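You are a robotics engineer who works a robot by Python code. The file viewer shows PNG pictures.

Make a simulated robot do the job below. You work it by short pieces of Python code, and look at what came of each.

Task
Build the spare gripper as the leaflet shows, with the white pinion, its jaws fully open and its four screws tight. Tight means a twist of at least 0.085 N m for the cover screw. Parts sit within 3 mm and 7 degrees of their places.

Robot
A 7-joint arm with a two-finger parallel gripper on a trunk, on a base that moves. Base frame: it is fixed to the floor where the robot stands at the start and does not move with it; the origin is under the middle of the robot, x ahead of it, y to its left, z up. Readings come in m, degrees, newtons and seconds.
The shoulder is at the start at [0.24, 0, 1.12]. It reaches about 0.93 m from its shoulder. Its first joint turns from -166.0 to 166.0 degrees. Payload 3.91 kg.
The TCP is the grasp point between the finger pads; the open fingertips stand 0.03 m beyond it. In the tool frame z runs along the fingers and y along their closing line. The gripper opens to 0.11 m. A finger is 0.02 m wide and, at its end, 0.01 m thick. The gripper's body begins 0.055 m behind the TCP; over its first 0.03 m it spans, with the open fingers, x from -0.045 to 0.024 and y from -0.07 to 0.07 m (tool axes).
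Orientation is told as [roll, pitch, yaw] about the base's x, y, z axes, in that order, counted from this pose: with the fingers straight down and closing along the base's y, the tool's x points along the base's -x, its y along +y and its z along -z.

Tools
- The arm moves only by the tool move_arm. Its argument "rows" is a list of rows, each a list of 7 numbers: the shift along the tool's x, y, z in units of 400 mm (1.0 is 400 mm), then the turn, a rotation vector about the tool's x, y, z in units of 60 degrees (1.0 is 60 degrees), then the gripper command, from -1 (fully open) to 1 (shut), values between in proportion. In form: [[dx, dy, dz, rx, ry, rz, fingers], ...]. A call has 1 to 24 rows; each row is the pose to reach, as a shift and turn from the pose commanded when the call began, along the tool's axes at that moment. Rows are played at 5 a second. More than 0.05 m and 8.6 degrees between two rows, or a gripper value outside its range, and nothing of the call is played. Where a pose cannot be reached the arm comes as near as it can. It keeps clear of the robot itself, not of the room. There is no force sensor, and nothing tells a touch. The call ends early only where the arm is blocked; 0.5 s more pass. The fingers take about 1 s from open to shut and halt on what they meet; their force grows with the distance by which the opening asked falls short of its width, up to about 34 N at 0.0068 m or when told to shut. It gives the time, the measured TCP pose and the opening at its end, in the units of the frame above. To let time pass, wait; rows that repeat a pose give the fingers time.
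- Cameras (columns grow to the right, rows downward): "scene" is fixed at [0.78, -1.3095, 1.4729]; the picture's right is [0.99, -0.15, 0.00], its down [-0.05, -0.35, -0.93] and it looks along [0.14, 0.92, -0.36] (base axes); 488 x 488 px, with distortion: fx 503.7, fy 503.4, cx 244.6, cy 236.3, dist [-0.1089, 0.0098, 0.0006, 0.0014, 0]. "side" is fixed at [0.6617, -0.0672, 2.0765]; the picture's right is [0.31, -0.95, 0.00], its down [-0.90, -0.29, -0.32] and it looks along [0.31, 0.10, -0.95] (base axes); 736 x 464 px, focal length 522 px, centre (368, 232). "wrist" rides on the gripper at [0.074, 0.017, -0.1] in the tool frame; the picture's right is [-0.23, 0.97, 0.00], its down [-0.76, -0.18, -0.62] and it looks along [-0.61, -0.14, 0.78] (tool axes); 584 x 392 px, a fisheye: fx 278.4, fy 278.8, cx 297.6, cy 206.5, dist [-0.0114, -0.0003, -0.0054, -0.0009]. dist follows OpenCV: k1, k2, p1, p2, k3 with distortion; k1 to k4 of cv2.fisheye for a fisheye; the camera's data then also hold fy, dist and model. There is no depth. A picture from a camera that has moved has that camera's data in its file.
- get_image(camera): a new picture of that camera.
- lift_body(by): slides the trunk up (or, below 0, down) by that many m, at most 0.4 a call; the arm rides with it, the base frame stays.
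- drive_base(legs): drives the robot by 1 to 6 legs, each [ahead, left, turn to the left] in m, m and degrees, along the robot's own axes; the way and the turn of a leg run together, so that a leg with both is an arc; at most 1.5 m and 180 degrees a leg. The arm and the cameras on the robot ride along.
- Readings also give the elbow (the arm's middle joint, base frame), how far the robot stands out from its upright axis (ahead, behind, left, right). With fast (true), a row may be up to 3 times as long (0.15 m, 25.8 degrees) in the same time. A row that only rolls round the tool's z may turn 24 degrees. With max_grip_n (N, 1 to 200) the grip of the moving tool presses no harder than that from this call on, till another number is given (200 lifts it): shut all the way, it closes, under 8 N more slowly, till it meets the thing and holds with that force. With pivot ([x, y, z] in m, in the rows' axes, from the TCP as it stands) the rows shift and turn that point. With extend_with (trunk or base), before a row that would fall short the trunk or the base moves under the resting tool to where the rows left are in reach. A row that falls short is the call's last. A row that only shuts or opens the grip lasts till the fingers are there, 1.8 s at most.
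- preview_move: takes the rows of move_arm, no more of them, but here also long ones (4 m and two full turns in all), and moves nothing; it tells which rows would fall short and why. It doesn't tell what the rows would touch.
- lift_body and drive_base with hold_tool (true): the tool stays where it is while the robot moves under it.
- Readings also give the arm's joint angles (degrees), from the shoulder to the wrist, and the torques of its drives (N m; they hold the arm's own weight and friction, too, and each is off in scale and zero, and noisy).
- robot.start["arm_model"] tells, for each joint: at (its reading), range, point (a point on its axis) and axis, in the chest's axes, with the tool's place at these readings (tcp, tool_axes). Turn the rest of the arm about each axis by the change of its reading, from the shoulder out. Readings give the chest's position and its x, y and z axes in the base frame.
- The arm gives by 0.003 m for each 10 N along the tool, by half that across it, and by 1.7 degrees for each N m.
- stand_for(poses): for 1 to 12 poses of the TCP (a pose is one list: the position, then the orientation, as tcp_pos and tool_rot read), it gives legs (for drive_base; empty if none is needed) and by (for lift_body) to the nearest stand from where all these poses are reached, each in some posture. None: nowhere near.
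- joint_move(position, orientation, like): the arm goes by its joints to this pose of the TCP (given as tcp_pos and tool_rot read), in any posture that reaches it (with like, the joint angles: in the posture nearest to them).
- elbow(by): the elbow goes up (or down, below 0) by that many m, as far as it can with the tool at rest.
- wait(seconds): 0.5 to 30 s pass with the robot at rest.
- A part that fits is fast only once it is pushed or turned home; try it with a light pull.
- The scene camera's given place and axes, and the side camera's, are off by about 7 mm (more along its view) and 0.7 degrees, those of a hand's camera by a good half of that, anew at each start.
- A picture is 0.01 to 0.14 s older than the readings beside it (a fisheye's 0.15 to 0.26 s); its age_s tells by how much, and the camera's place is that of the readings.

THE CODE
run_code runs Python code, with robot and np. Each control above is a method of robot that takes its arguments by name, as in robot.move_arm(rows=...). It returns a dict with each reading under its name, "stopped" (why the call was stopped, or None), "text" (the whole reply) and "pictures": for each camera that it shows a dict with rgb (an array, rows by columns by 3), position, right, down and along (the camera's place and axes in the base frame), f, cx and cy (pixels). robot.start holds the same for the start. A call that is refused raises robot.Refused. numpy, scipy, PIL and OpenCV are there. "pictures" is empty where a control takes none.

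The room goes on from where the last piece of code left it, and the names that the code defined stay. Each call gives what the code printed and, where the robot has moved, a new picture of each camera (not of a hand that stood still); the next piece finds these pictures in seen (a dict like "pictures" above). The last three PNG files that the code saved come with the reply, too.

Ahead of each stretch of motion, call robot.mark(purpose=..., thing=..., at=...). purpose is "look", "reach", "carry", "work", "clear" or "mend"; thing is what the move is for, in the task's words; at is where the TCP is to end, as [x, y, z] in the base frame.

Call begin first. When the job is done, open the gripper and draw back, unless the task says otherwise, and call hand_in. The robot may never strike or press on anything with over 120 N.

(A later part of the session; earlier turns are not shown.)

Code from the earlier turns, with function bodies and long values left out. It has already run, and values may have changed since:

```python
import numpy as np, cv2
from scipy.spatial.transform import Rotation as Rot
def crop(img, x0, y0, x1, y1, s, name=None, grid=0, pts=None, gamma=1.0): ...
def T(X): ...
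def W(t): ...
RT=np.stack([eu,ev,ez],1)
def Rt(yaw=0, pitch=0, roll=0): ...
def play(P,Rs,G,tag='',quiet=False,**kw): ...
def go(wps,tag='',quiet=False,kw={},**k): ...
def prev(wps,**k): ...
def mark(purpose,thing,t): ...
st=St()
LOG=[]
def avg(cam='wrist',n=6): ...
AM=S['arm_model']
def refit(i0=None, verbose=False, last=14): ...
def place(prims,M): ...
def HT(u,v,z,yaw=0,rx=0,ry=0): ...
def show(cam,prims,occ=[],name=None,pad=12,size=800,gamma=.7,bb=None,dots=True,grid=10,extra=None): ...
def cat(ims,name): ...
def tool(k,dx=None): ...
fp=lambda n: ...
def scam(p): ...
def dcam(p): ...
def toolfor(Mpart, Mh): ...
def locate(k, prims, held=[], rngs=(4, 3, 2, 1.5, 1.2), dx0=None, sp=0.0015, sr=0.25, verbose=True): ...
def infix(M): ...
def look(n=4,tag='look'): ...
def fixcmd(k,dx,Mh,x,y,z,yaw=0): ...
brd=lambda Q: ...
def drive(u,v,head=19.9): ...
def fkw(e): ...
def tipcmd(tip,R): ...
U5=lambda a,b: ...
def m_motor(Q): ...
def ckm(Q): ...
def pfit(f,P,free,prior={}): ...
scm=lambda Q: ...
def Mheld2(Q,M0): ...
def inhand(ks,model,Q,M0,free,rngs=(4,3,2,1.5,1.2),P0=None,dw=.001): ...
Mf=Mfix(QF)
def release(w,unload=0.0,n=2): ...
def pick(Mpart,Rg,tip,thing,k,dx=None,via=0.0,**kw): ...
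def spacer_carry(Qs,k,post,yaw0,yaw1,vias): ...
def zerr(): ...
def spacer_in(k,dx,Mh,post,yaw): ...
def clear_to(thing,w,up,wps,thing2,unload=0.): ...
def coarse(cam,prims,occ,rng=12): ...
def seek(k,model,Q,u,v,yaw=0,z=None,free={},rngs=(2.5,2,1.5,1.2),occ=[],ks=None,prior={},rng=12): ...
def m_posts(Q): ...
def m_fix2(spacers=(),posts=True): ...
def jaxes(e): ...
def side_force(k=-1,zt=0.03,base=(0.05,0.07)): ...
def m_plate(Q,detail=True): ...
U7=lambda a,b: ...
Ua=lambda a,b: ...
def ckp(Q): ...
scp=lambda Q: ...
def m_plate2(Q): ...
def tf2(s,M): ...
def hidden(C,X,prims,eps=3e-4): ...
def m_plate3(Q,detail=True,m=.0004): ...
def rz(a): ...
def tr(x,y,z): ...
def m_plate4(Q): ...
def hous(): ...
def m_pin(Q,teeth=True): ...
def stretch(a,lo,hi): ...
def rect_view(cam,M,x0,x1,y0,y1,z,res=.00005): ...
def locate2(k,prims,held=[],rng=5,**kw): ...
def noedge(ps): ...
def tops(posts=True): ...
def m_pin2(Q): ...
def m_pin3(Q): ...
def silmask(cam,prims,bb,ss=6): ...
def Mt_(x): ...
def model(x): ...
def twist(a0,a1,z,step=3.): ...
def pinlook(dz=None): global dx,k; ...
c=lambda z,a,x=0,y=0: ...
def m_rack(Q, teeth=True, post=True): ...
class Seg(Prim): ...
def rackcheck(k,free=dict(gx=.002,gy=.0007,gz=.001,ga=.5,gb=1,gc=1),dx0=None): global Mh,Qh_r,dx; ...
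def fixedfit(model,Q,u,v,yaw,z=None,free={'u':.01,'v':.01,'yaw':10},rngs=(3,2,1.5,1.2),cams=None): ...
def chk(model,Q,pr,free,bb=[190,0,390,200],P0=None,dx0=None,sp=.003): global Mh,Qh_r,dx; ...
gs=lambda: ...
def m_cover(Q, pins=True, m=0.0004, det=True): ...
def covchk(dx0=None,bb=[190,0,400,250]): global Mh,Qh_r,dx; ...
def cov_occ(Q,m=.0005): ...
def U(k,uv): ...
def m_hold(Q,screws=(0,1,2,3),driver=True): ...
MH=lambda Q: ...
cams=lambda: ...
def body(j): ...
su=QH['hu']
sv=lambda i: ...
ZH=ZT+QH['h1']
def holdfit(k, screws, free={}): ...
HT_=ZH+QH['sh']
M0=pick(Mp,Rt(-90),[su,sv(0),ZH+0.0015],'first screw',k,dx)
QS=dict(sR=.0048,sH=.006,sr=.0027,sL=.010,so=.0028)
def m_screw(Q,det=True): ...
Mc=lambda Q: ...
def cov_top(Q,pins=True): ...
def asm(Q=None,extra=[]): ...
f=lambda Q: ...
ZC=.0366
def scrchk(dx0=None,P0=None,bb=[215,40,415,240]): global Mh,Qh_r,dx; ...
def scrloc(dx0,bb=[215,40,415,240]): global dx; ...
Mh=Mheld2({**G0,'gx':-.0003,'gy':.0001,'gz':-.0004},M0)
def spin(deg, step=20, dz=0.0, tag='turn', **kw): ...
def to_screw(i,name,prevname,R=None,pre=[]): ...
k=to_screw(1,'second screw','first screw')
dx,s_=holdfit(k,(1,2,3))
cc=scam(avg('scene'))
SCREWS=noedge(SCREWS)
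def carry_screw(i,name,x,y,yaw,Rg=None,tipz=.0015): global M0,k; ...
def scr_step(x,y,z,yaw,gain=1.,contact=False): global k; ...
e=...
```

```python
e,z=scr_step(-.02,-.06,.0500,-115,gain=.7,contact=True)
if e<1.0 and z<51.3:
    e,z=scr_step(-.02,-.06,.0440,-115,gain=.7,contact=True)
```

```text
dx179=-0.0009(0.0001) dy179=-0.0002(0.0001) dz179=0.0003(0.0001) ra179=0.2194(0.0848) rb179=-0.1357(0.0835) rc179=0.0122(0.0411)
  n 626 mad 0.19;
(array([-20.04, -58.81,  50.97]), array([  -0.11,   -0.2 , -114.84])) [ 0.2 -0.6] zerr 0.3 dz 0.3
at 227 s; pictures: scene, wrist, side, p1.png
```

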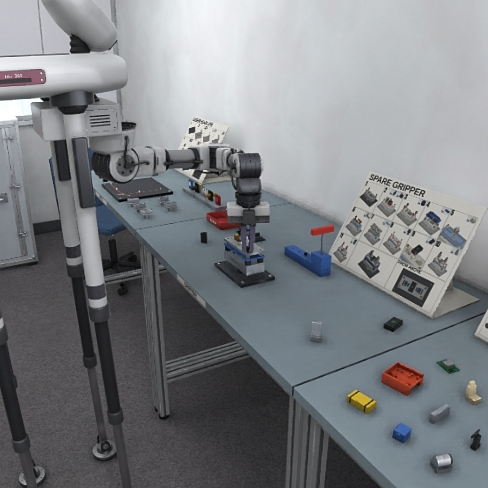

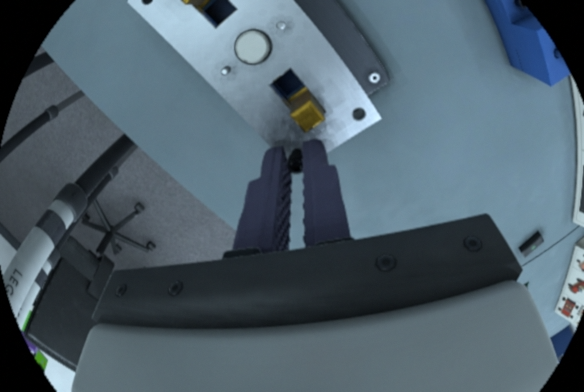

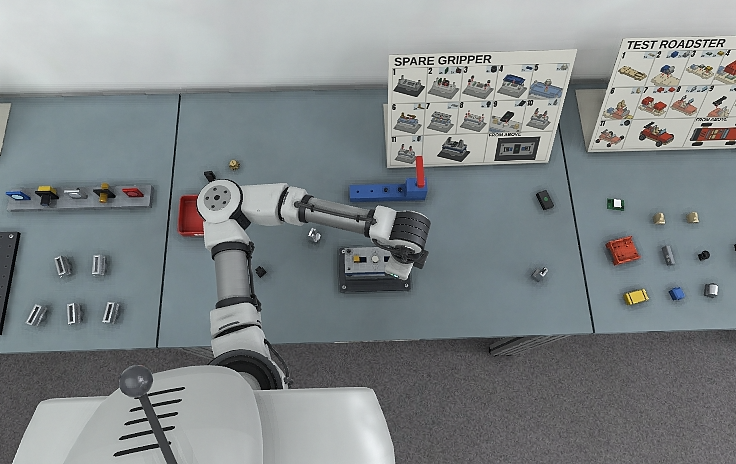

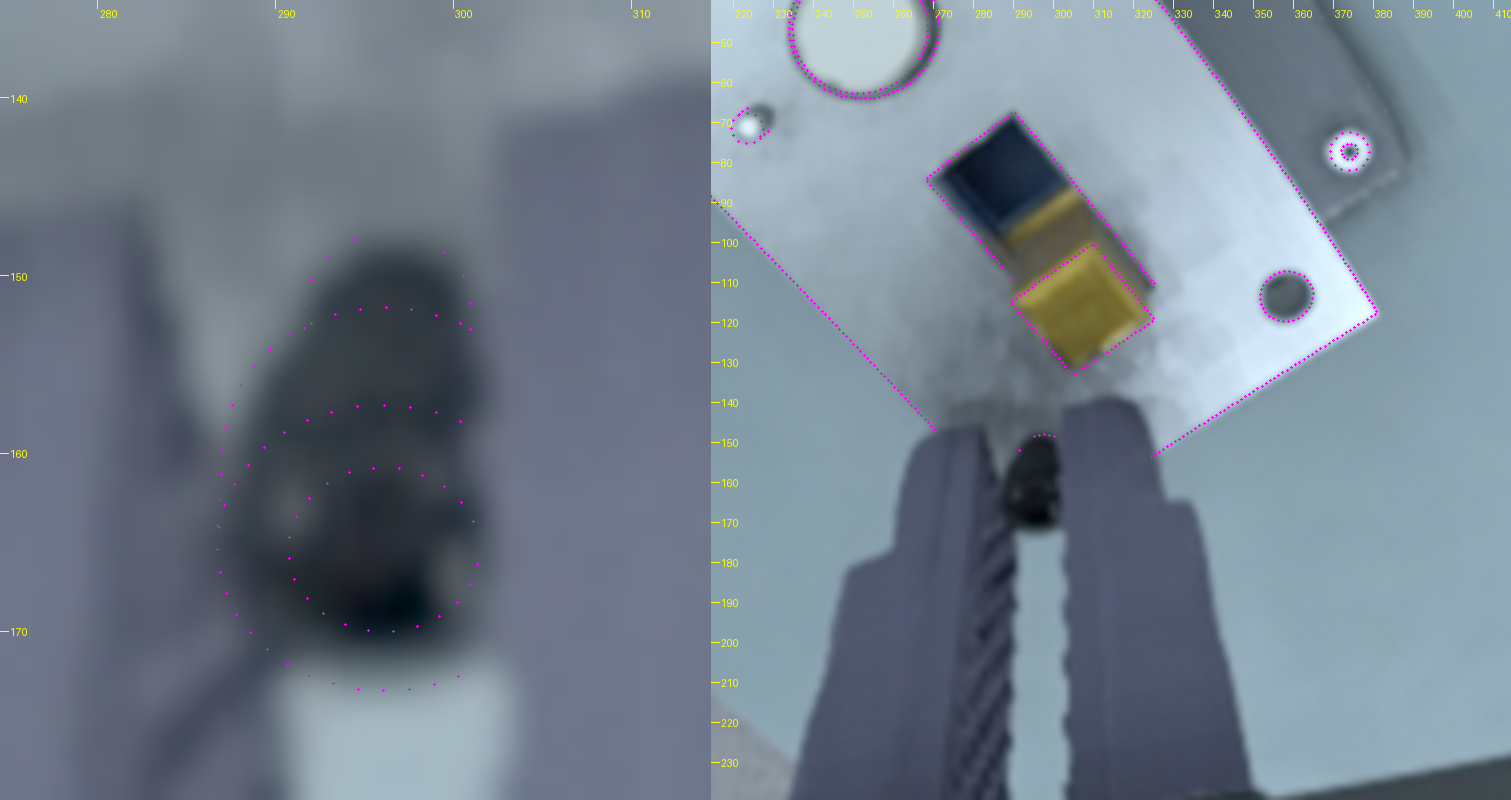

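```python
e,z=scr_step(-.02,-.06,.0490,-115,gain=.9,contact=True)
if e<1.0 and z<50.3:
    e,z=scr_step(-.02,-.06,.0440,-115,gain=.7,contact=True)
```

```text
dx181=-0.0005(0.0001) dy181=-0.0007(0.0001) dz181=0.0001(0.0001) ra181=0.5004(0.0826) rb181=-0.2201(0.0838) rc181=-0.3316(0.0402)
  n 631 mad 0.10;
(array([-19.49, -60.23,  48.75]), array([  -0.04,    0.29, -115.34])) [ 0.1 -0.4] zerr 0.7 dz 0.1
dx183=-0.0010(0.0001) dy183=-0.0005(0.0001) dz183=0.0019(0.0001) ra183=0.4838(0.0827) rb183=-0.4767(0.0857) rc183=-0.0787(0.0415)
  n 624 mad 0.15;
(array([-20.32, -59.86,  45.76]), array([   0.24,    0.09, -114.75])) [-0.9 -0.2] zerr 2.9 dz 1.9
at 229 s; pictures: scene, wrist, side, p1.png
```

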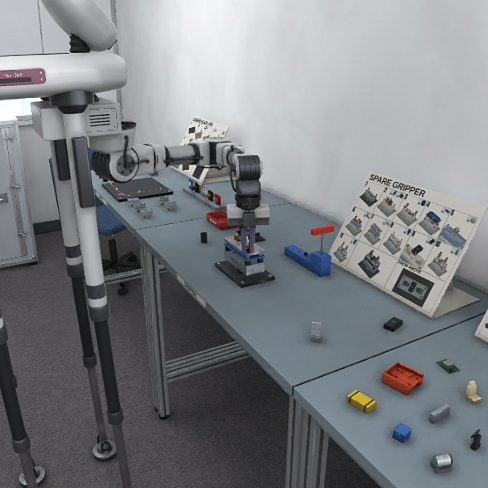

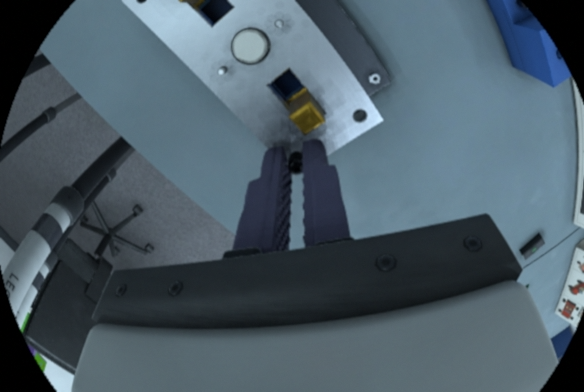

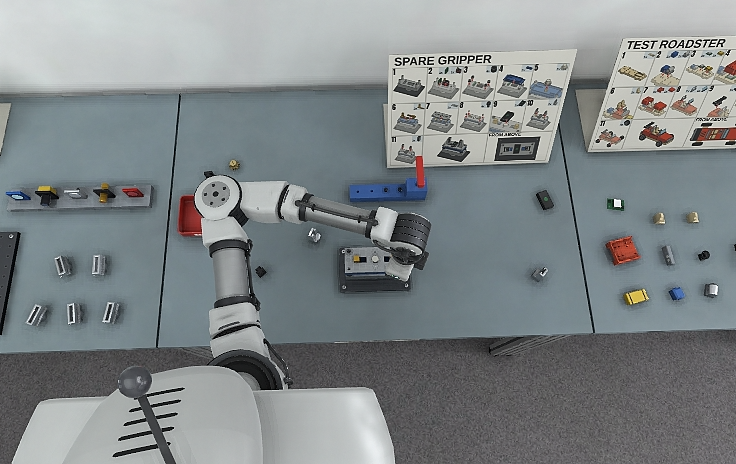

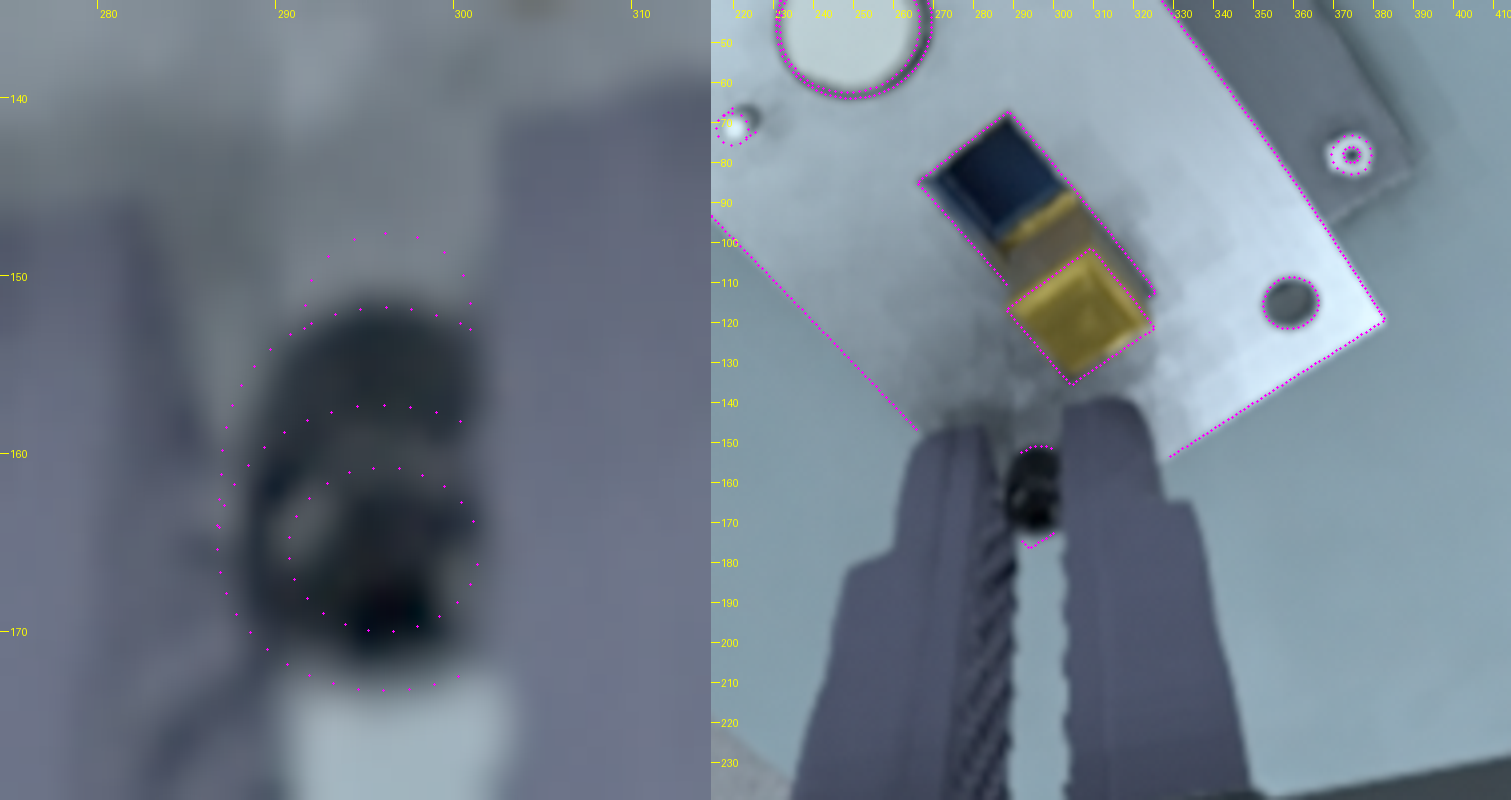

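```python
mark('work','second screw',T(st.p))
spin(55,dz=0.0003)
SCREWS+=noedge(place(m_screw(QS,False)[:1],tr(-.02,-.06,.046)))
k=to_screw(2,'third screw','second screw')
dx,s_=holdfit(k,(2,3))
cc=scam(avg('scene'))
cat([show(*s_,size=700,bb=[200,60,400,260]),crop(cc['rgb'],215,170,345,290,700/120,grid=10)],'p1.png')
```

```text
#184 t 230.5 T [-0.025  -0.0668  0.9719] rpy [   0.2   -0.3 -169.6] w 0.0089 | meas-cmd mm [-1.  -0.5  2.7] deg [0.25 0.04 0.15] stopped None
   q [-16.9, 86.9, 87.3, 125.6, -89.2, -93.6, 61.5] tq [0.18, 18.26, -6.93, 1.03, 0.19, 0.15, 0.12] elbow [0.0568 0.2856 1.152 ] chest z 1.1706
#186 t 234.9 T [ 0.1918 -0.0422  0.9246] rpy [ -0.1  -0.2 -89.9] w 0.0217 | meas-cmd mm [-0.1  0.4 -1.1] deg [-0.2  0.1  0.1] stopped None
   q [-17.7, 84.2, 90.1, 91.0, -84.2, -89.8, 17.0] tq [-0.17, 23.95, -7.76, 1.37, 0.14, 0.15, 0.06] elbow [0.0508 0.2898 1.1335] chest z 1.1706
coarse [-4.  -0.5]
dx187=0.0017(0.0001) dy187=-0.0012(0.0002) dz187=0.0001(0.0002) ra187=0.3219(0.1631) rb187=-0.4842(0.1044) rc187=0.0762(0.0441)
  n 381 mad 0.23;
at 235 s; pictures: scene, wrist, side, p1.png
```

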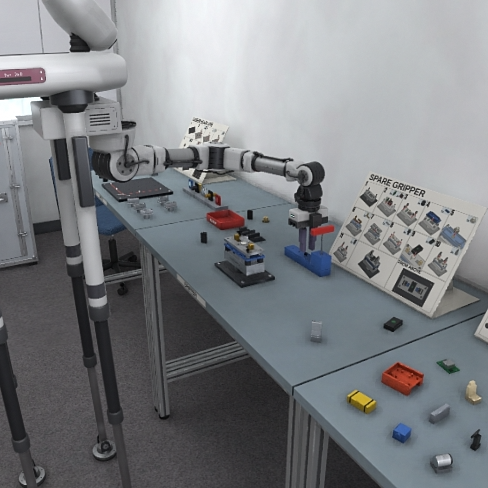

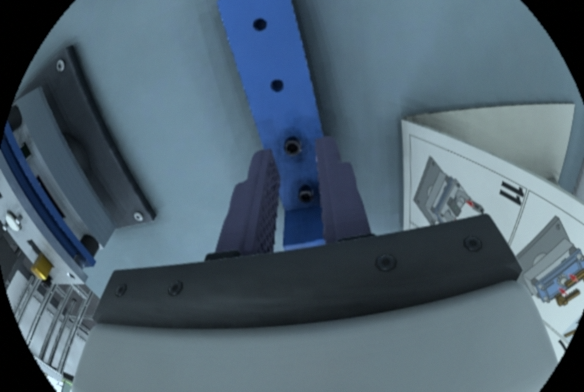

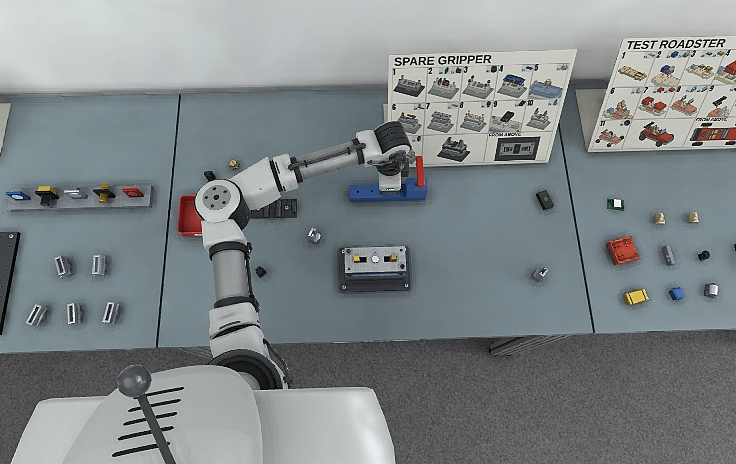

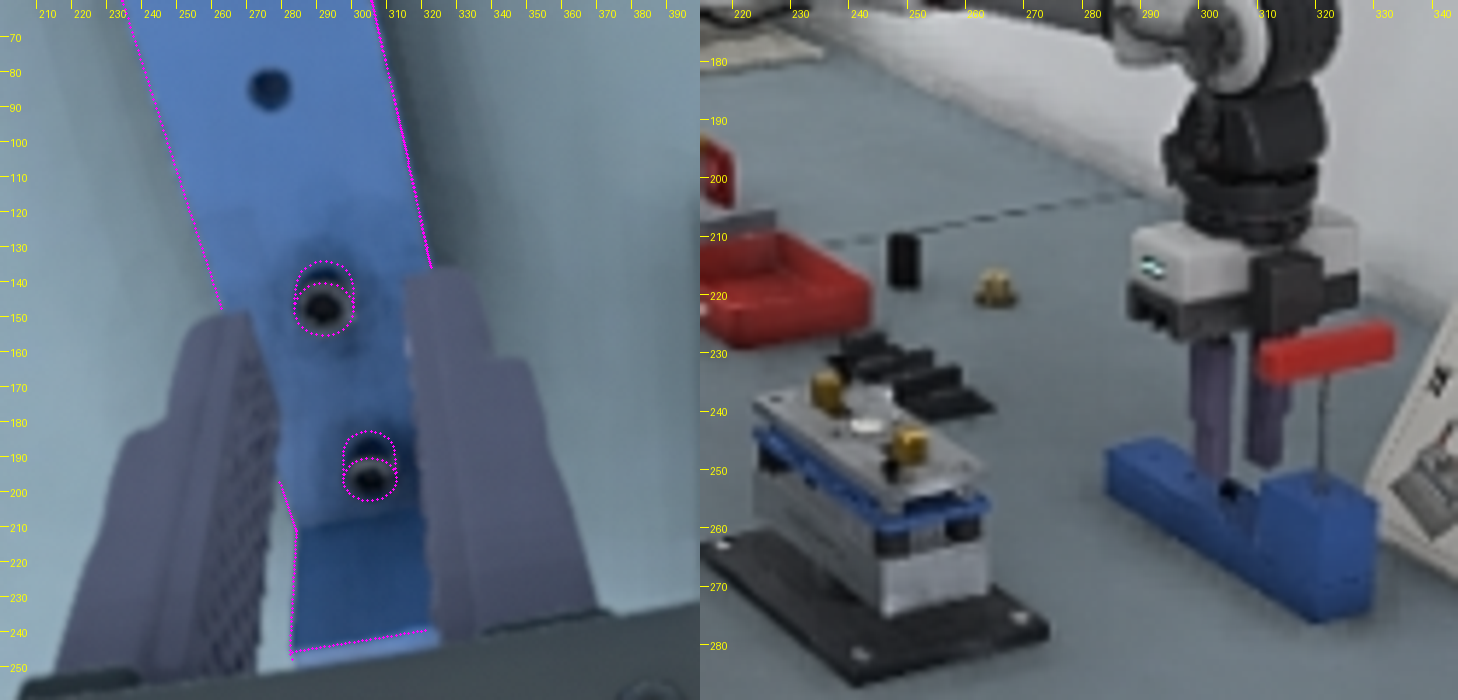

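```python
carry_screw(2,'third screw',.02,-.06,-15)
```

```text
#189 t 237.2 T [ 0.1908 -0.0415  0.9081] rpy [ -0.5  -0.3 -90.1] w 0.0087 | meas-cmd mm [ 0.6 -0.1  1. ] deg [ 0.02  0.02 -0.03] stopped None
   q [-18.0, 82.5, 91.0, 91.0, -83.2, -89.0, 17.6] tq [0.36, 24.36, -8.0, 1.32, 0.07, 0.04, 0.07] elbow [0.049  0.2941 1.1219] chest z 1.1706
#190 t 241.0 T [ 0.0163 -0.0664  0.9829] rpy [ -0.1   0.3 -15.3] w 0.0086 | meas-cmd mm [0.9 0.5 0.6] deg [-0.02  0.32 -0.22] stopped None
   q [-17.6, 85.5, 84.4, 119.9, -89.2, -97.0, -86.3] tq [0.14, 19.68, -7.38, 1.2, 0.0, 0.1, 0.05] elbow [0.0534 0.2935 1.1412] chest z 1.1681
gx=-0.0001(0.0003) gy=0.0000(0.0001) gz=0.0001(0.0006)
  n 29 mad 0.28;
coarse [0.5 2.5]
dx191=-0.0014(0.0001) dy191=-0.0001(0.0001) dz191=-0.0012(0.0001) ra191=0.3661(0.0692) rb191=0.2429(0.0810) rc191=-0.3054(0.0365)
  n 687 mad 0.18;
(array([ 18.67, -59.95,  55.98]), array([  0.26,   0.35, -15.3 ])) [-0.1 -0.1] zerr 0.8 dz -1.2
at 242 s; pictures: scene, wrist, side, p1.png
```

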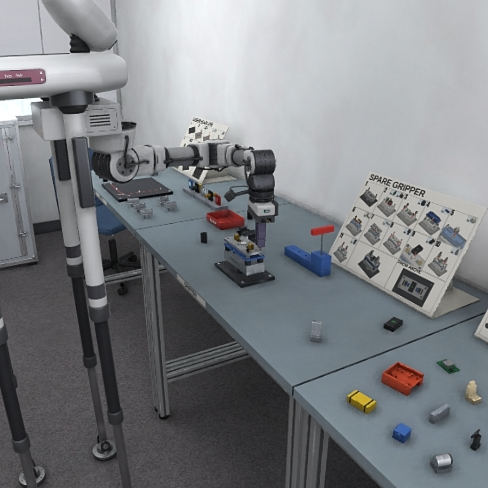

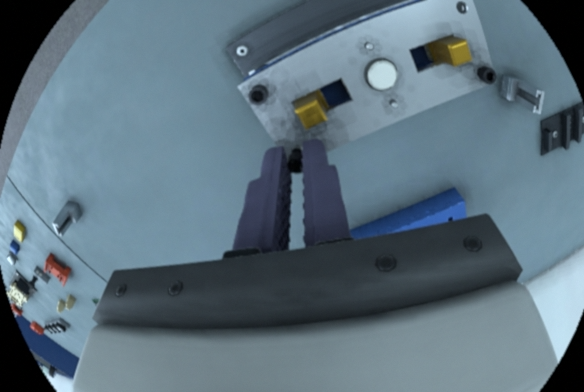

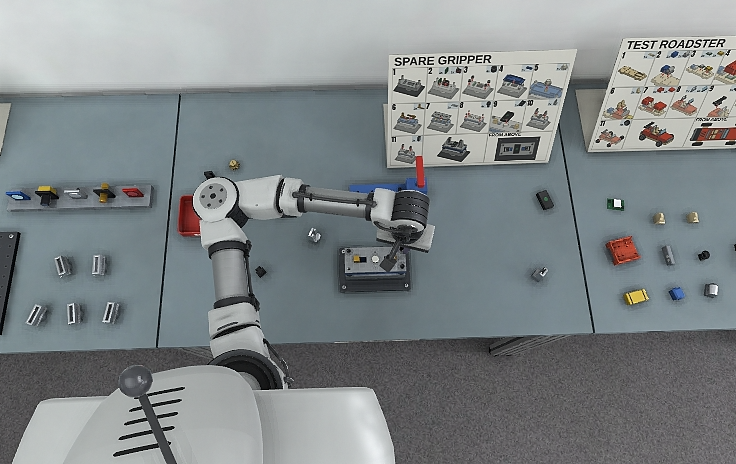

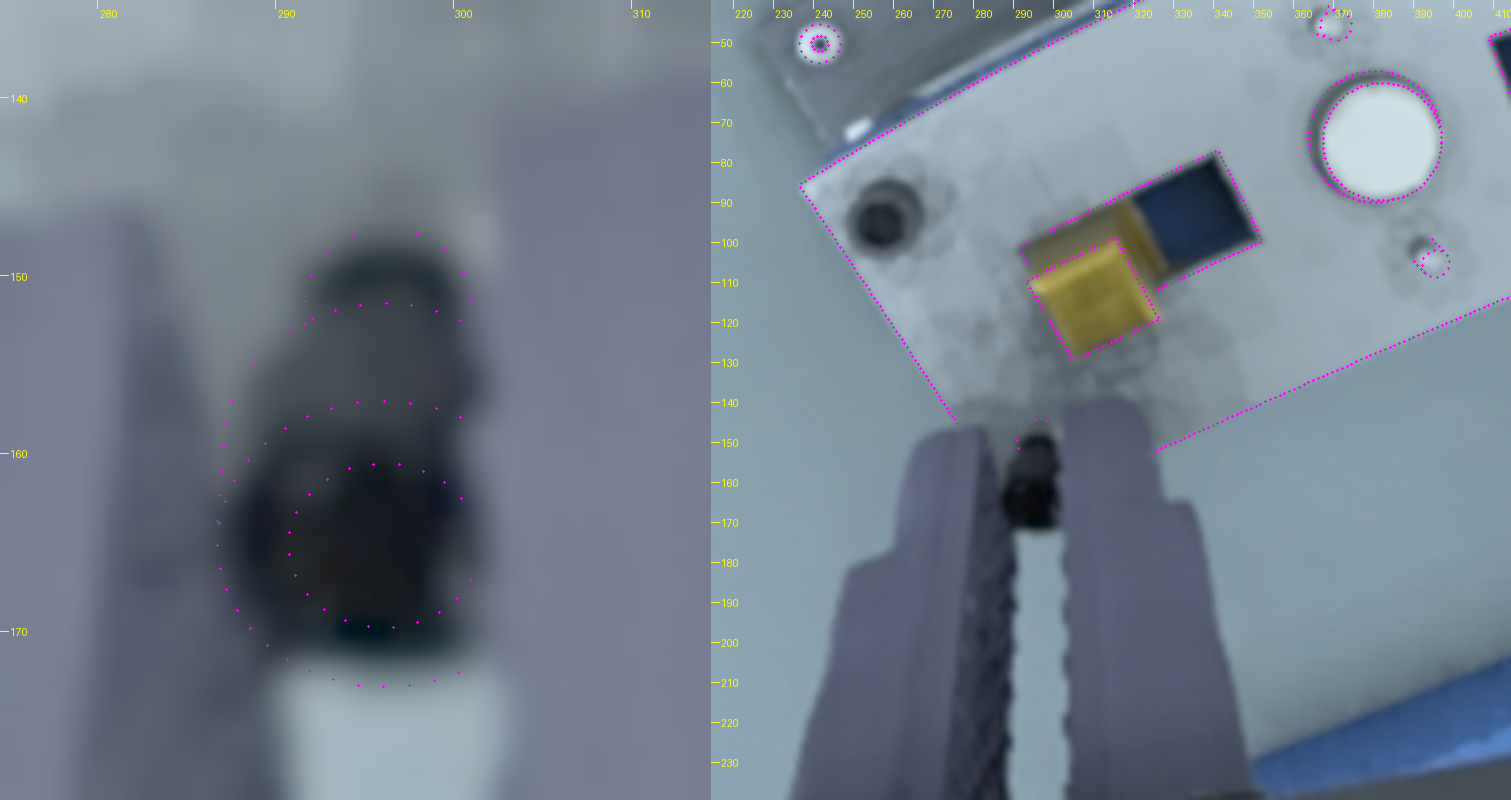

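```python
crop(LOG[k]['pics']['wrist']['rgb'],243,79,273,109,25,'p2.png',grid=5,gamma=.5)
e,z=scr_step(.02,-.06,.0525,-15,gain=.9)
if e<0.9:
    e,z=scr_step(.02,-.06,.0440,-15,gain=.7,contact=True)
```

```text
dx193=-0.0012(0.0001) dy193=-0.0009(0.0001) dz193=-0.0013(0.0001) ra193=0.4204(0.0688) rb193=0.1443(0.0798) rc193=-0.0920(0.0365)
  n 703 mad 0.20;
(array([ 20.14, -60.81,  52.35]), array([  0.08,  -0.08, -14.79])) [-0. -0.] zerr -0.5 dz -1.3
dx195=-0.0009(0.0001) dy195=-0.0013(0.0001) dz195=0.0003(0.0001) ra195=0.3943(0.0658) rb195=0.1111(0.0777) rc195=0.0657(0.0349)
  n 734 mad 0.19;
(array([ 20.35, -60.59,  45.6 ]), array([ -0.02,  -0.04, -14.84])) [-0.8 -0.6] zerr 2.0 dz 0.3
at 244 s; pictures: scene, wrist, side, p2.png, p1.png
```

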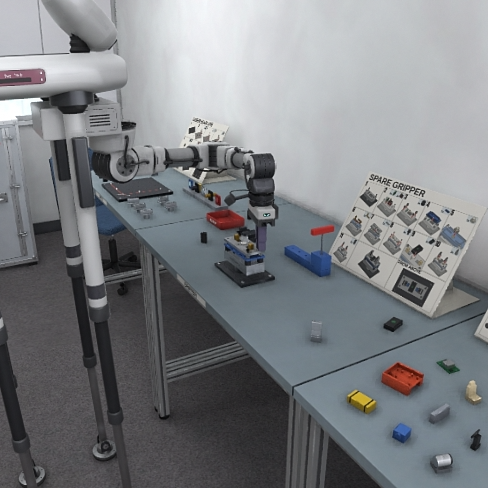

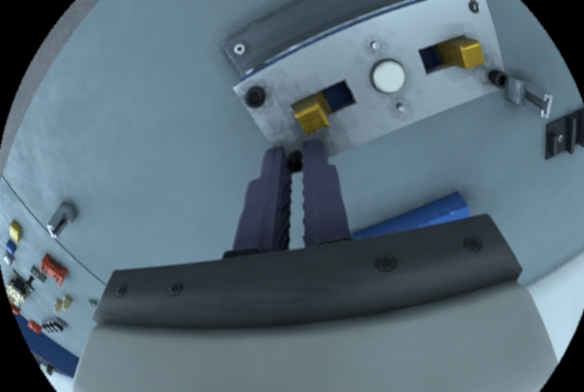

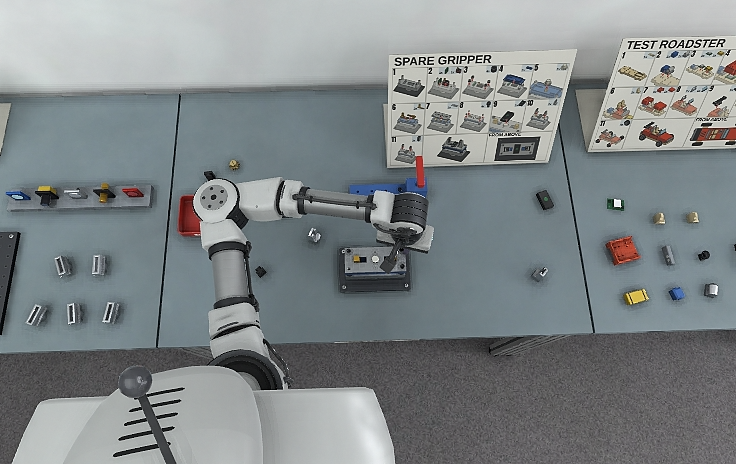

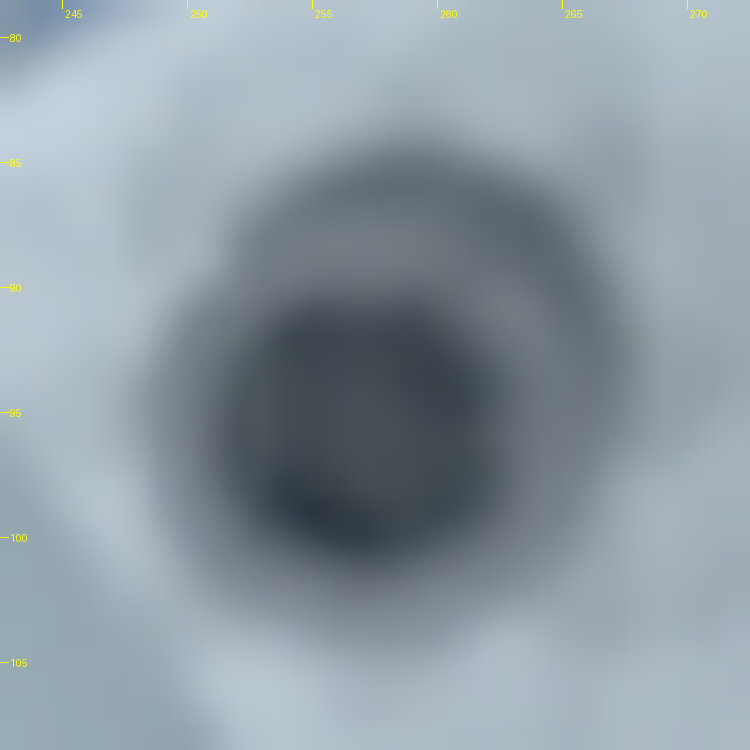

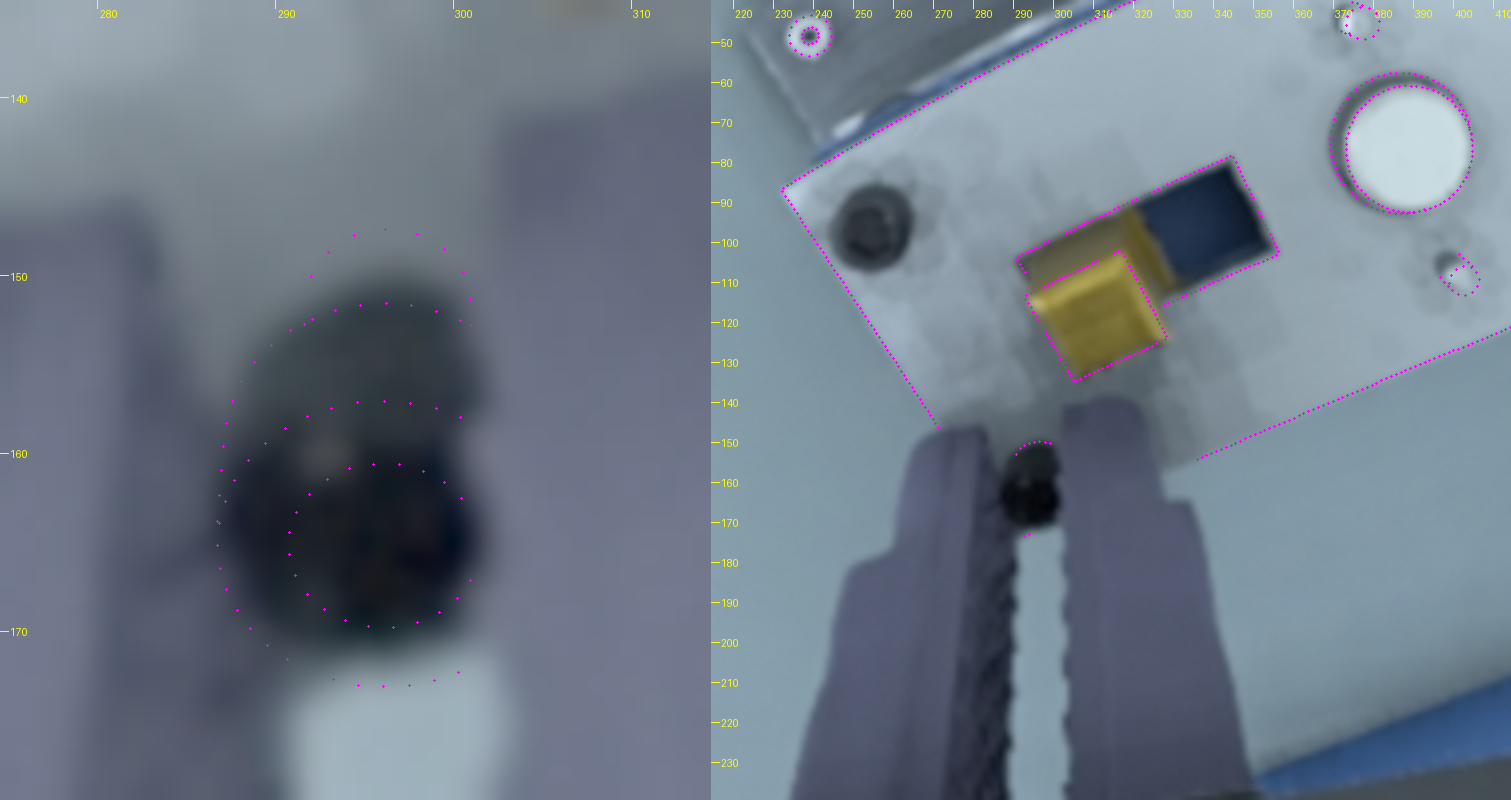

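```python
mark('work','third screw',T(st.p))
def spin2(deg,cen,step=8,shift=(0,0,0),tag='turn',**kw):
    # clockwise seen from above, about the vertical through the world point cen
    n=int(np.ceil(abs(deg)/step)); P=[];Rs=[]
    for i in range(1,n+1):
        Rz=Rot.from_euler('z',-deg*i/n,degrees=True).as_matrix(); P.append(cen+Rz@(st.p-cen)+RT@np.array(shift)*min(1,2*i/n)); Rs.append(Rz@st.R)
    r=play(P,Rs,[st.g]*n,tag,**kw); LOG[-1]['contact']=True; return r
spin2(55,st.p.copy(),step=20,shift=(-.0003,.0006,0))
SCREWS+=noedge(place(m_screw(QS,False)[:1],tr(.02,-.06,.046)))
R4=Rt(-90,15); print(RT.T@R4)
hov=tipcmd([su,sv(3),ZH+0.02],R4); prev([(T(st.p)+[0,0,.03],None),(hov-RT.T@R4[:,2]*.05,R4),(hov,R4),(tipcmd([su,sv(3),ZH+0.003],R4),R4)])
k=to_screw(3,'fourth screw','third screw',R=R4)
dx,s_=holdfit(k,(3,))
cc=scam(avg('scene'))
cat([show(*s_,size=700,bb=[200,60,400,260]),crop(cc['rgb'],215,170,345,290,700/120,grid=10)],'p1.png')
```

```text
#196 t 245.4 T [ 0.0169 -0.0663  0.9722] rpy [ -0.4  -0.4 -70. ] w 0.0086 | meas-cmd mm [ 0.6 -0.6  1.8] deg [-0.15 -0.02 -0.01] stopped None
   q [-17.7, 83.9, 85.1, 119.9, -87.4, -96.7, -31.3] tq [-0.59, 18.97, -5.71, 0.79, -0.3, -0.86, 0.01] elbow [0.0499 0.2938 1.1341] chest z 1.1681
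[[-0.      1.      0.    ]
 [ 0.9659  0.     -0.2588]
 [-0.2588  0.     -0.9659]]
9 rows; every row is in reach
#198 t 248.4 T [ 0.1926 -0.0696  0.9259] rpy [  0.  -15.  -90.1] w 0.0217 | meas-cmd mm [0.7 0.3 1.2] deg [ 0.   0.  -0.1] stopped None
   q [-21.4, 80.2, 87.0, 93.7, -85.3, -79.3, 19.1] tq [0.74, 24.09, -8.27, 2.0, 0.03, 0.47, -0.03] elbow [0.044  0.3128 1.1065] chest z 1.1661
coarse [-3. -1.]
dx199=0.0014(0.0001) dy199=0.0001(0.0002) dz199=0.0012(0.0001) ra199=0.1717(0.1119) rb199=-0.2734(0.0815) rc199=0.0374(0.0457)
  n 412 mad 0.29;
at 249 s; pictures: scene, wrist, side, p1.png
```

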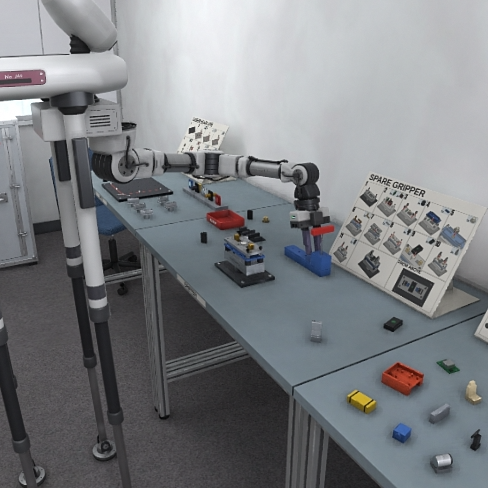

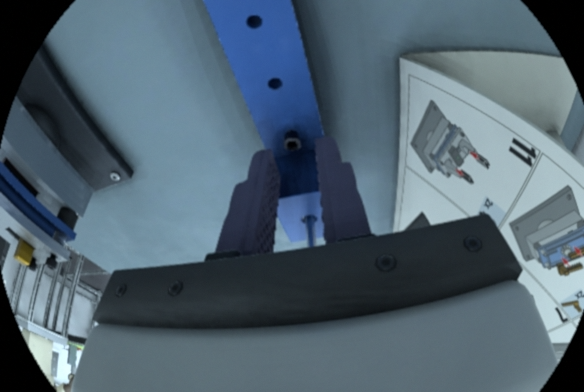

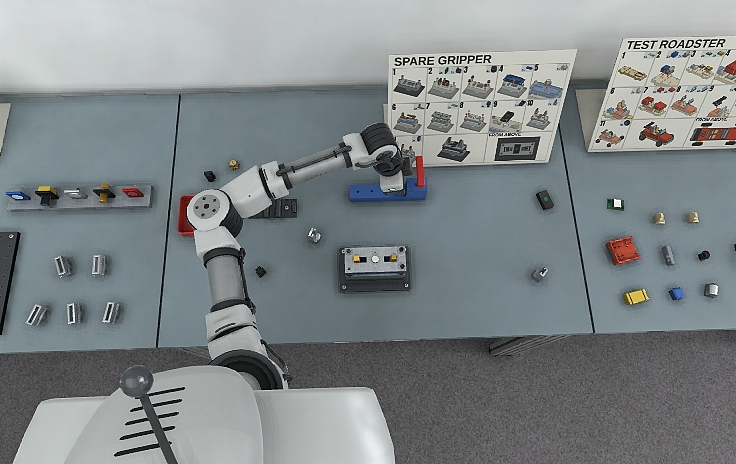

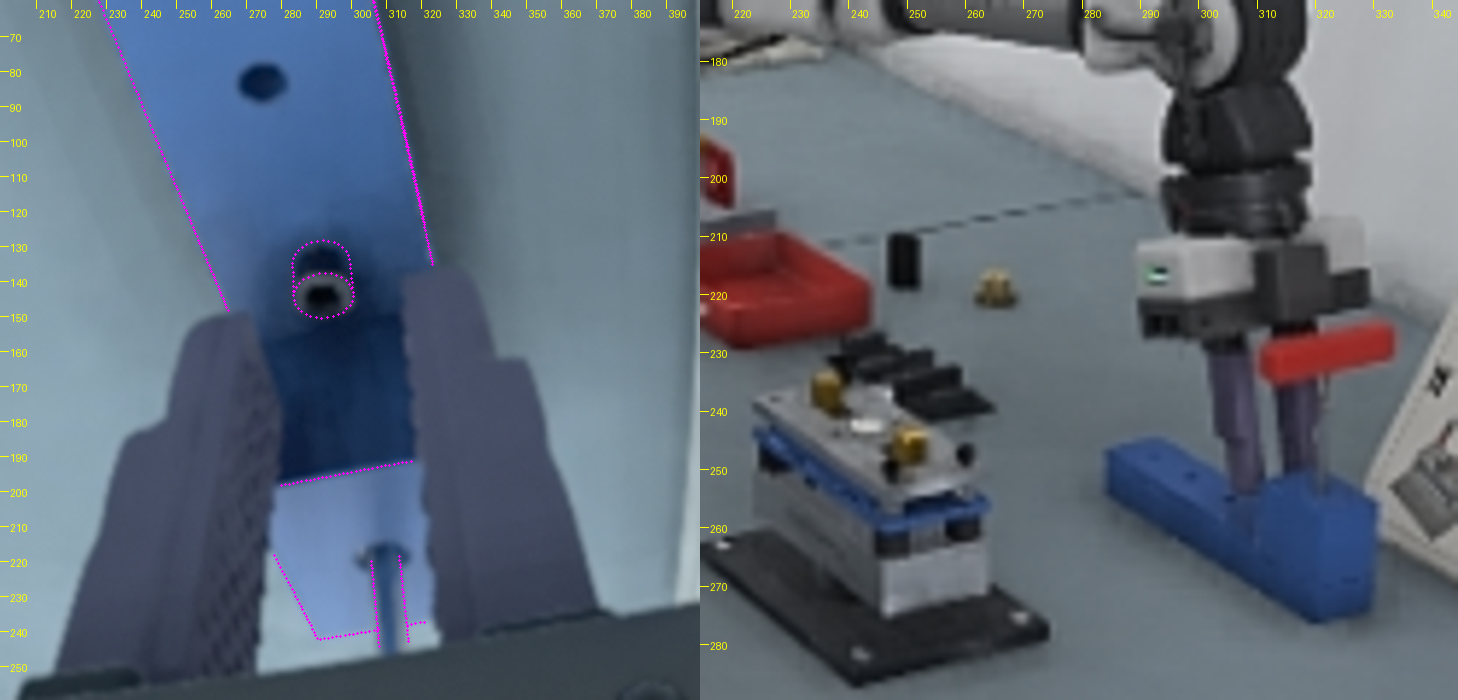

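```python
carry_screw(3,'fourth screw',-.02,.06,-15,Rg=R4,tipz=.003)
```

```text
#201 t 250.4 T [ 0.1911 -0.0682  0.9096] rpy [ -0.2 -14.9 -90. ] w 0.0089 | meas-cmd mm [0.6 1.8 3.2] deg [ 0.27 -0.08 -0.01] stopped None
   q [-21.4, 78.7, 88.1, 93.4, -83.9, -78.5, 19.3] tq [1.54, 20.88, -6.68, 2.5, -0.22, 0.17, -0.08] elbow [0.0418 0.3116 1.0979] chest z 1.1662
#202 t 253.9 T [-0.02    0.0497  1.0068] rpy [  0.2 -14.8 -20.2] w 0.0089 | meas-cmd mm [11.9 -5.5 24. ] deg [ 0.24  0.13 -5.07] stopped None
   q [-40.1, 91.4, 79.8, 146.4, -84.4, -93.5, -85.0] tq [0.88, 16.12, -5.75, -0.28, 0.21, 0.07, 0.05] elbow [-0.0029  0.423   1.1698] chest z 1.1546
gx=-0.0004(0.0005) gy=0.0000(0.0001) gz=-0.0005(0.0005)
  n 36 mad 0.30;
coarse [5.  4.5]
dx203=-0.0037(0.0003) dy203=-0.0008(0.0002) dz203=-0.0014(0.0004) ra203=-0.0824(0.1350) rb203=0.5019(0.1421) rc203=-0.0115(0.1234)
  n 123 mad 0.42;
(array([-20.91,  60.68,  60.13]), array([ -0.06,   0.77, -15.77])) [-1.   0.6] zerr 18.1 dz -1.4
at 254 s; pictures: scene, wrist, side, p1.png
```

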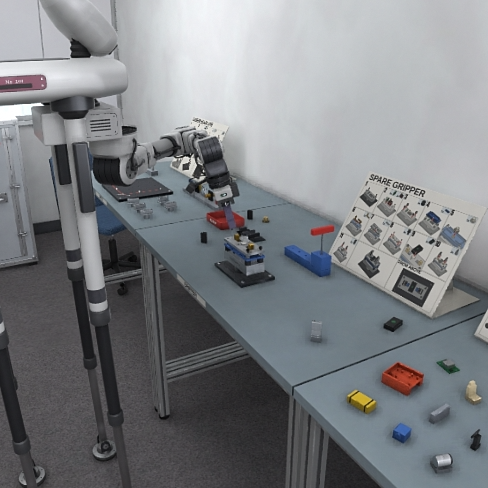

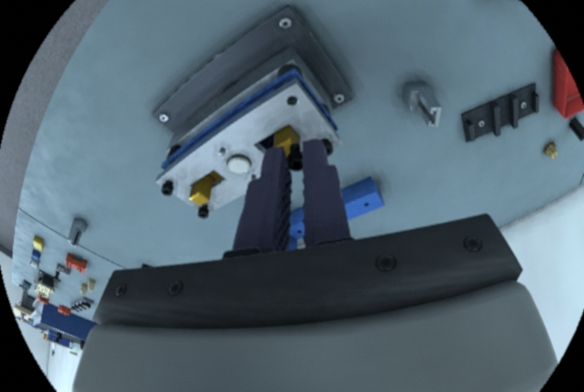

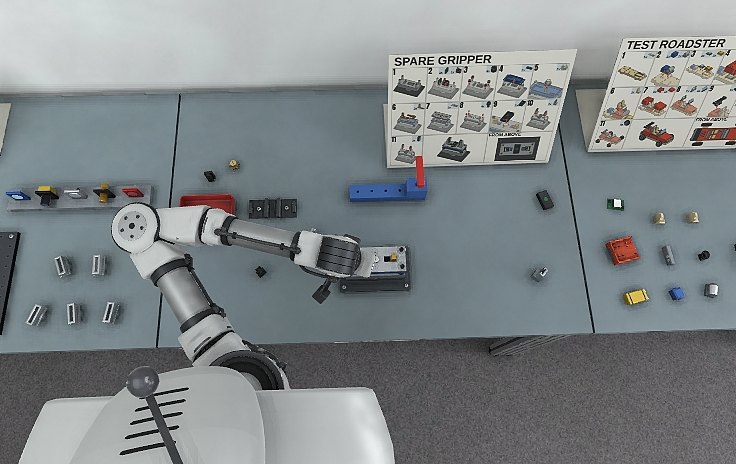

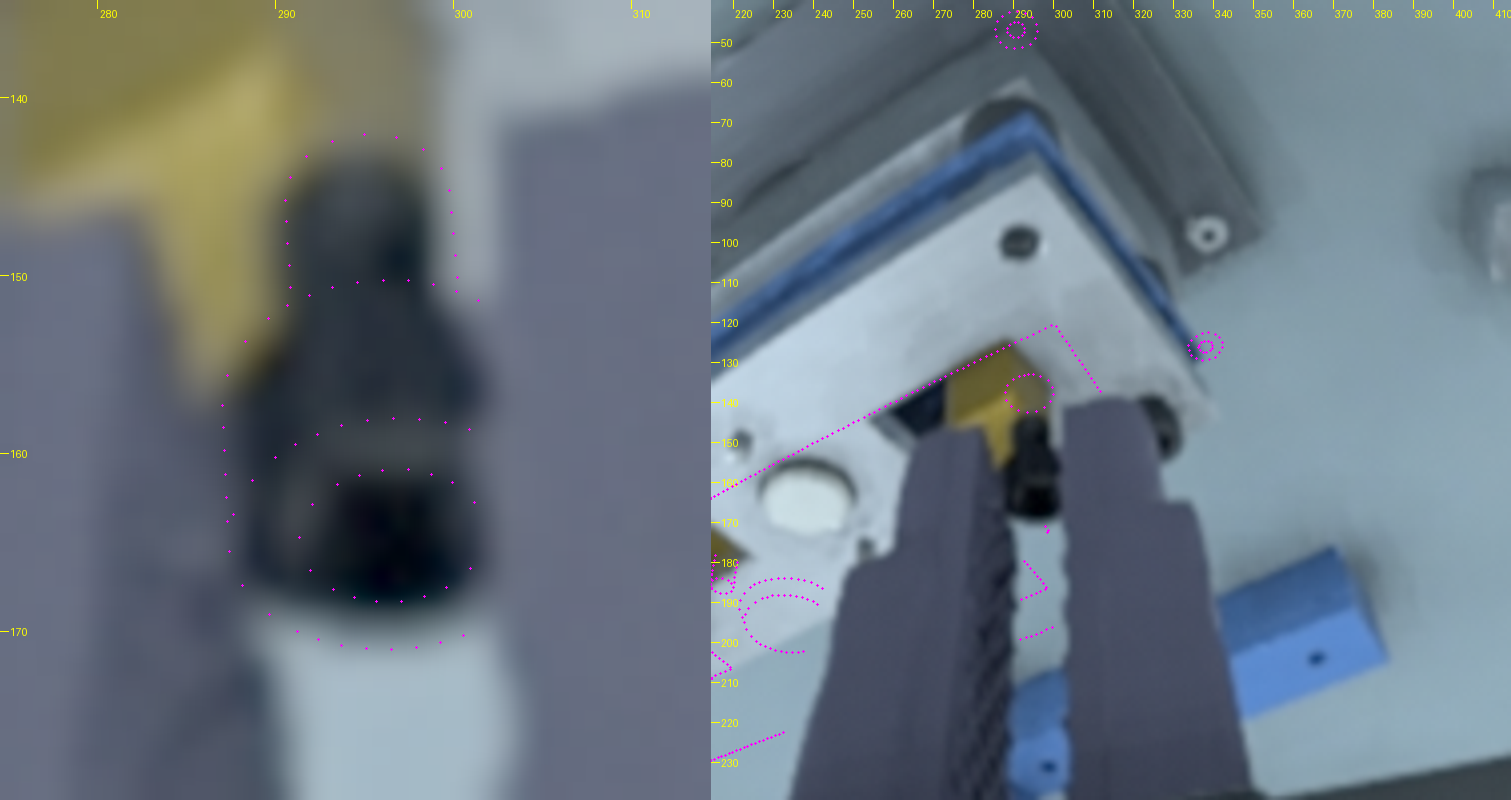

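```python
print(st.r['text'])
print(AM['range'])
print(robot.preview_move(rows=[[0,0,0,0,0,0,1]])['text'])
for e in LOG[-5:]: print(e['tag'],T(e['pm']),T(e['pc']),T(fkw(e)[0]))
```

```text
clock: 254.4
tcp_pos: [0.9404, 0.0587, 1.0067]
tool_rot: [0.3, -14.9, -0.5]
grip_width: 0.0089
joint angles: [-40.1, 91.4, 79.8, 146.4, -84.4, -93.5, -84.9]
joint torques: [0.06, 15.77, -6.38, -0.14, 0.31, 0.15, 0.0]
elbow: [0.8293, 0.4158, 1.1698]
trunk travel left (down, up): [-0.671, 0.012]
robot x, y, heading: [0.3962, 0.0365, 20.4]
stands out: [0.603, 0.34, 0.34, 0.34]
chest position: [0.5284, 0.0833, 1.1546]
chest axes: [[0.9373, 0.3486, 0.0], [-0.3486, 0.9373, 0.0], [0.0, 0.0, 1.0]]
[[-164.0, 164.0], [-66.0, 124.0], [-147.0, 147.0], [2.0, 147.0], [-164.0, 164.0], [-115.0, 115.0], [-172.0, 172.0]]
every row is in reach
look [ 0.1925 -0.0695  0.9261] [ 0.1936 -0.0713  0.9281] [ 0.1938 -0.0688  0.926 ]
down [ 0.1906 -0.0681  0.9095] [ 0.192  -0.0713  0.9099] [ 0.1922 -0.069   0.9084]
grip [ 0.1911 -0.0682  0.9096] [ 0.192  -0.0713  0.9099] [ 0.1921 -0.0693  0.9079]
carry [-0.02    0.0497  1.0068] [-0.0284  0.0565  0.9878] [-0.0207  0.0501  1.0051]
look [-0.02    0.0494  1.0067] [-0.0284  0.0565  0.9878] [-0.0207  0.0501  1.0051]
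at 254 s; pictures: scene, wrist, side
```

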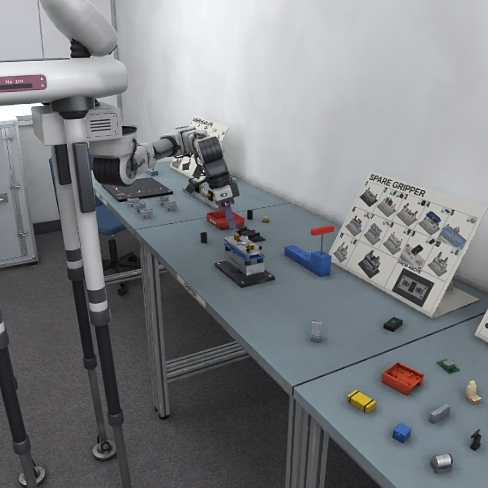

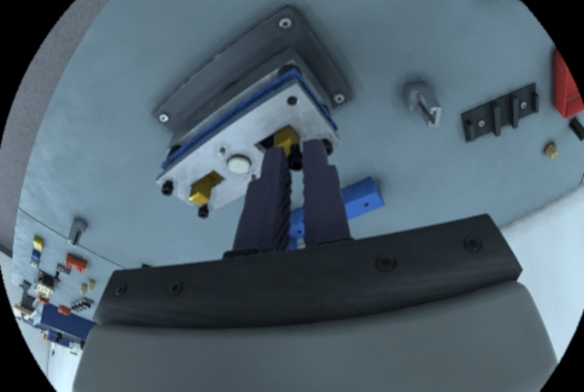

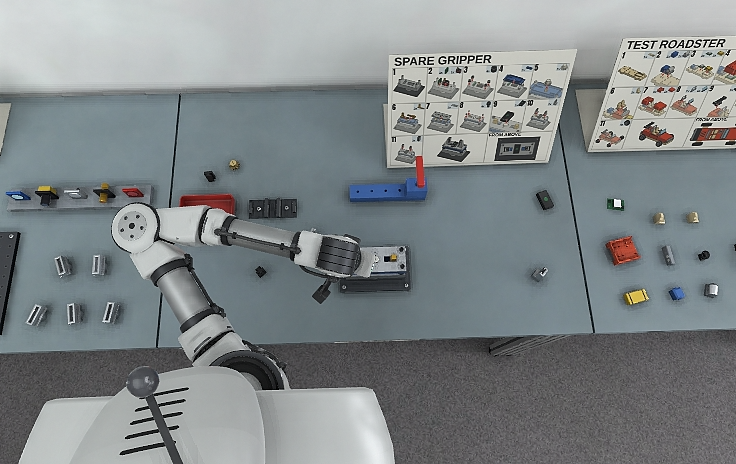

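```python
def newchain(n=1):
    st.i0=len(LOG)-n
    for e in LOG[st.i0:]: e['pc']=LOG[-1]['pm'].copy(); e['Rc']=LOG[-1]['Rm'].copy(); e.pop('contact',None)
    st.p=LOG[-1]['pm'].copy(); st.R=LOG[-1]['Rm'].copy(); refit()
newchain(2); k=len(LOG)-1
Qh_r,s1=inhand([k],m_screw,QS,M0,dict(gx=.0015,gy=.0002,gz=.0007,gb=3,sL=.002),rngs=(2.5,2,1.5,1.2)); Mh=Mheld2(Qh_r,M0)
dx,s_=locate2(k,asm(extra=SCREWS),place(m_screw(QS),Mh),rng=8,sp=.002); print(infix(tool(k,dx)@Mh))
cat([show(*s1[0],size=800,bb=[275,135,315,180],gamma=.5),show(*s_,size=800,bb=[150,0,400,250])],'p1.png')
for y0 in(-45,-55,-65,-75):
    wp=[fixcmd(k,dx,Mh,-.02,.06,z,y) for z,y in[(.075,y0),(.055,y0),(.044,y0),(.044,-90)]]
    print(y0,end=' '); prev(wp)
```

```text
gx=-0.0005(0.0005) gy=0.0001(0.0001) gz=-0.0004(0.0005) gb=0.8243(1.8160) sL=0.0087(0.0005)
  n 36 mad 0.33;
coarse [0.5 0.5]
dx203=-0.0007(0.0001) dy203=-0.0005(0.0001) dz203=-0.0003(0.0002) ra203=0.1071(0.0609) rb203=-0.0939(0.0666) rc203=-0.0746(0.0497)
  n 506 mad 0.20;
(array([-9.55, 53.56, 79.32]), array([  0.35,   0.89, -20.26]))
-45 13 rows; would fall short: row 3, 4, 5, 6, 7, 8 (row 3: joint 4 at its end (1 is at the shoulder); short by 0.006 m and 6.0 degrees; another posture of the arm reaches the last pose; with extend_with the robot looks for a place from which the rows are in reach)
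-55 13 rows; would fall short: row 3, 4, 5, 6, 7, 8 (row 3: joint 4 at its end (1 is at the shoulder); short by 0.004 m and 7.0 degrees; another posture of the arm reaches the last pose; with extend_with the robot looks for a place from which the rows are in reach)
-65 13 rows; would fall short: row 4, 5, 6, 7, 8 (row 4: joint 4 at its end (1 is at the shoulder); short by 0.005 m and 7.0 degrees; another posture of the arm reaches the last pose; with extend_with the robot looks for a place from which the rows are in reach)
-75 13 rows; would fall short: row 5 (row 5: joint 4 at its end (1 is at the shoulder); short by 0.004 m and 7.0 degrees; another posture of the arm reaches the last pose; with extend_with the robot looks for a place from which the rows are in reach)
at 254 s; pictures: scene, wrist, side, p1.png
```

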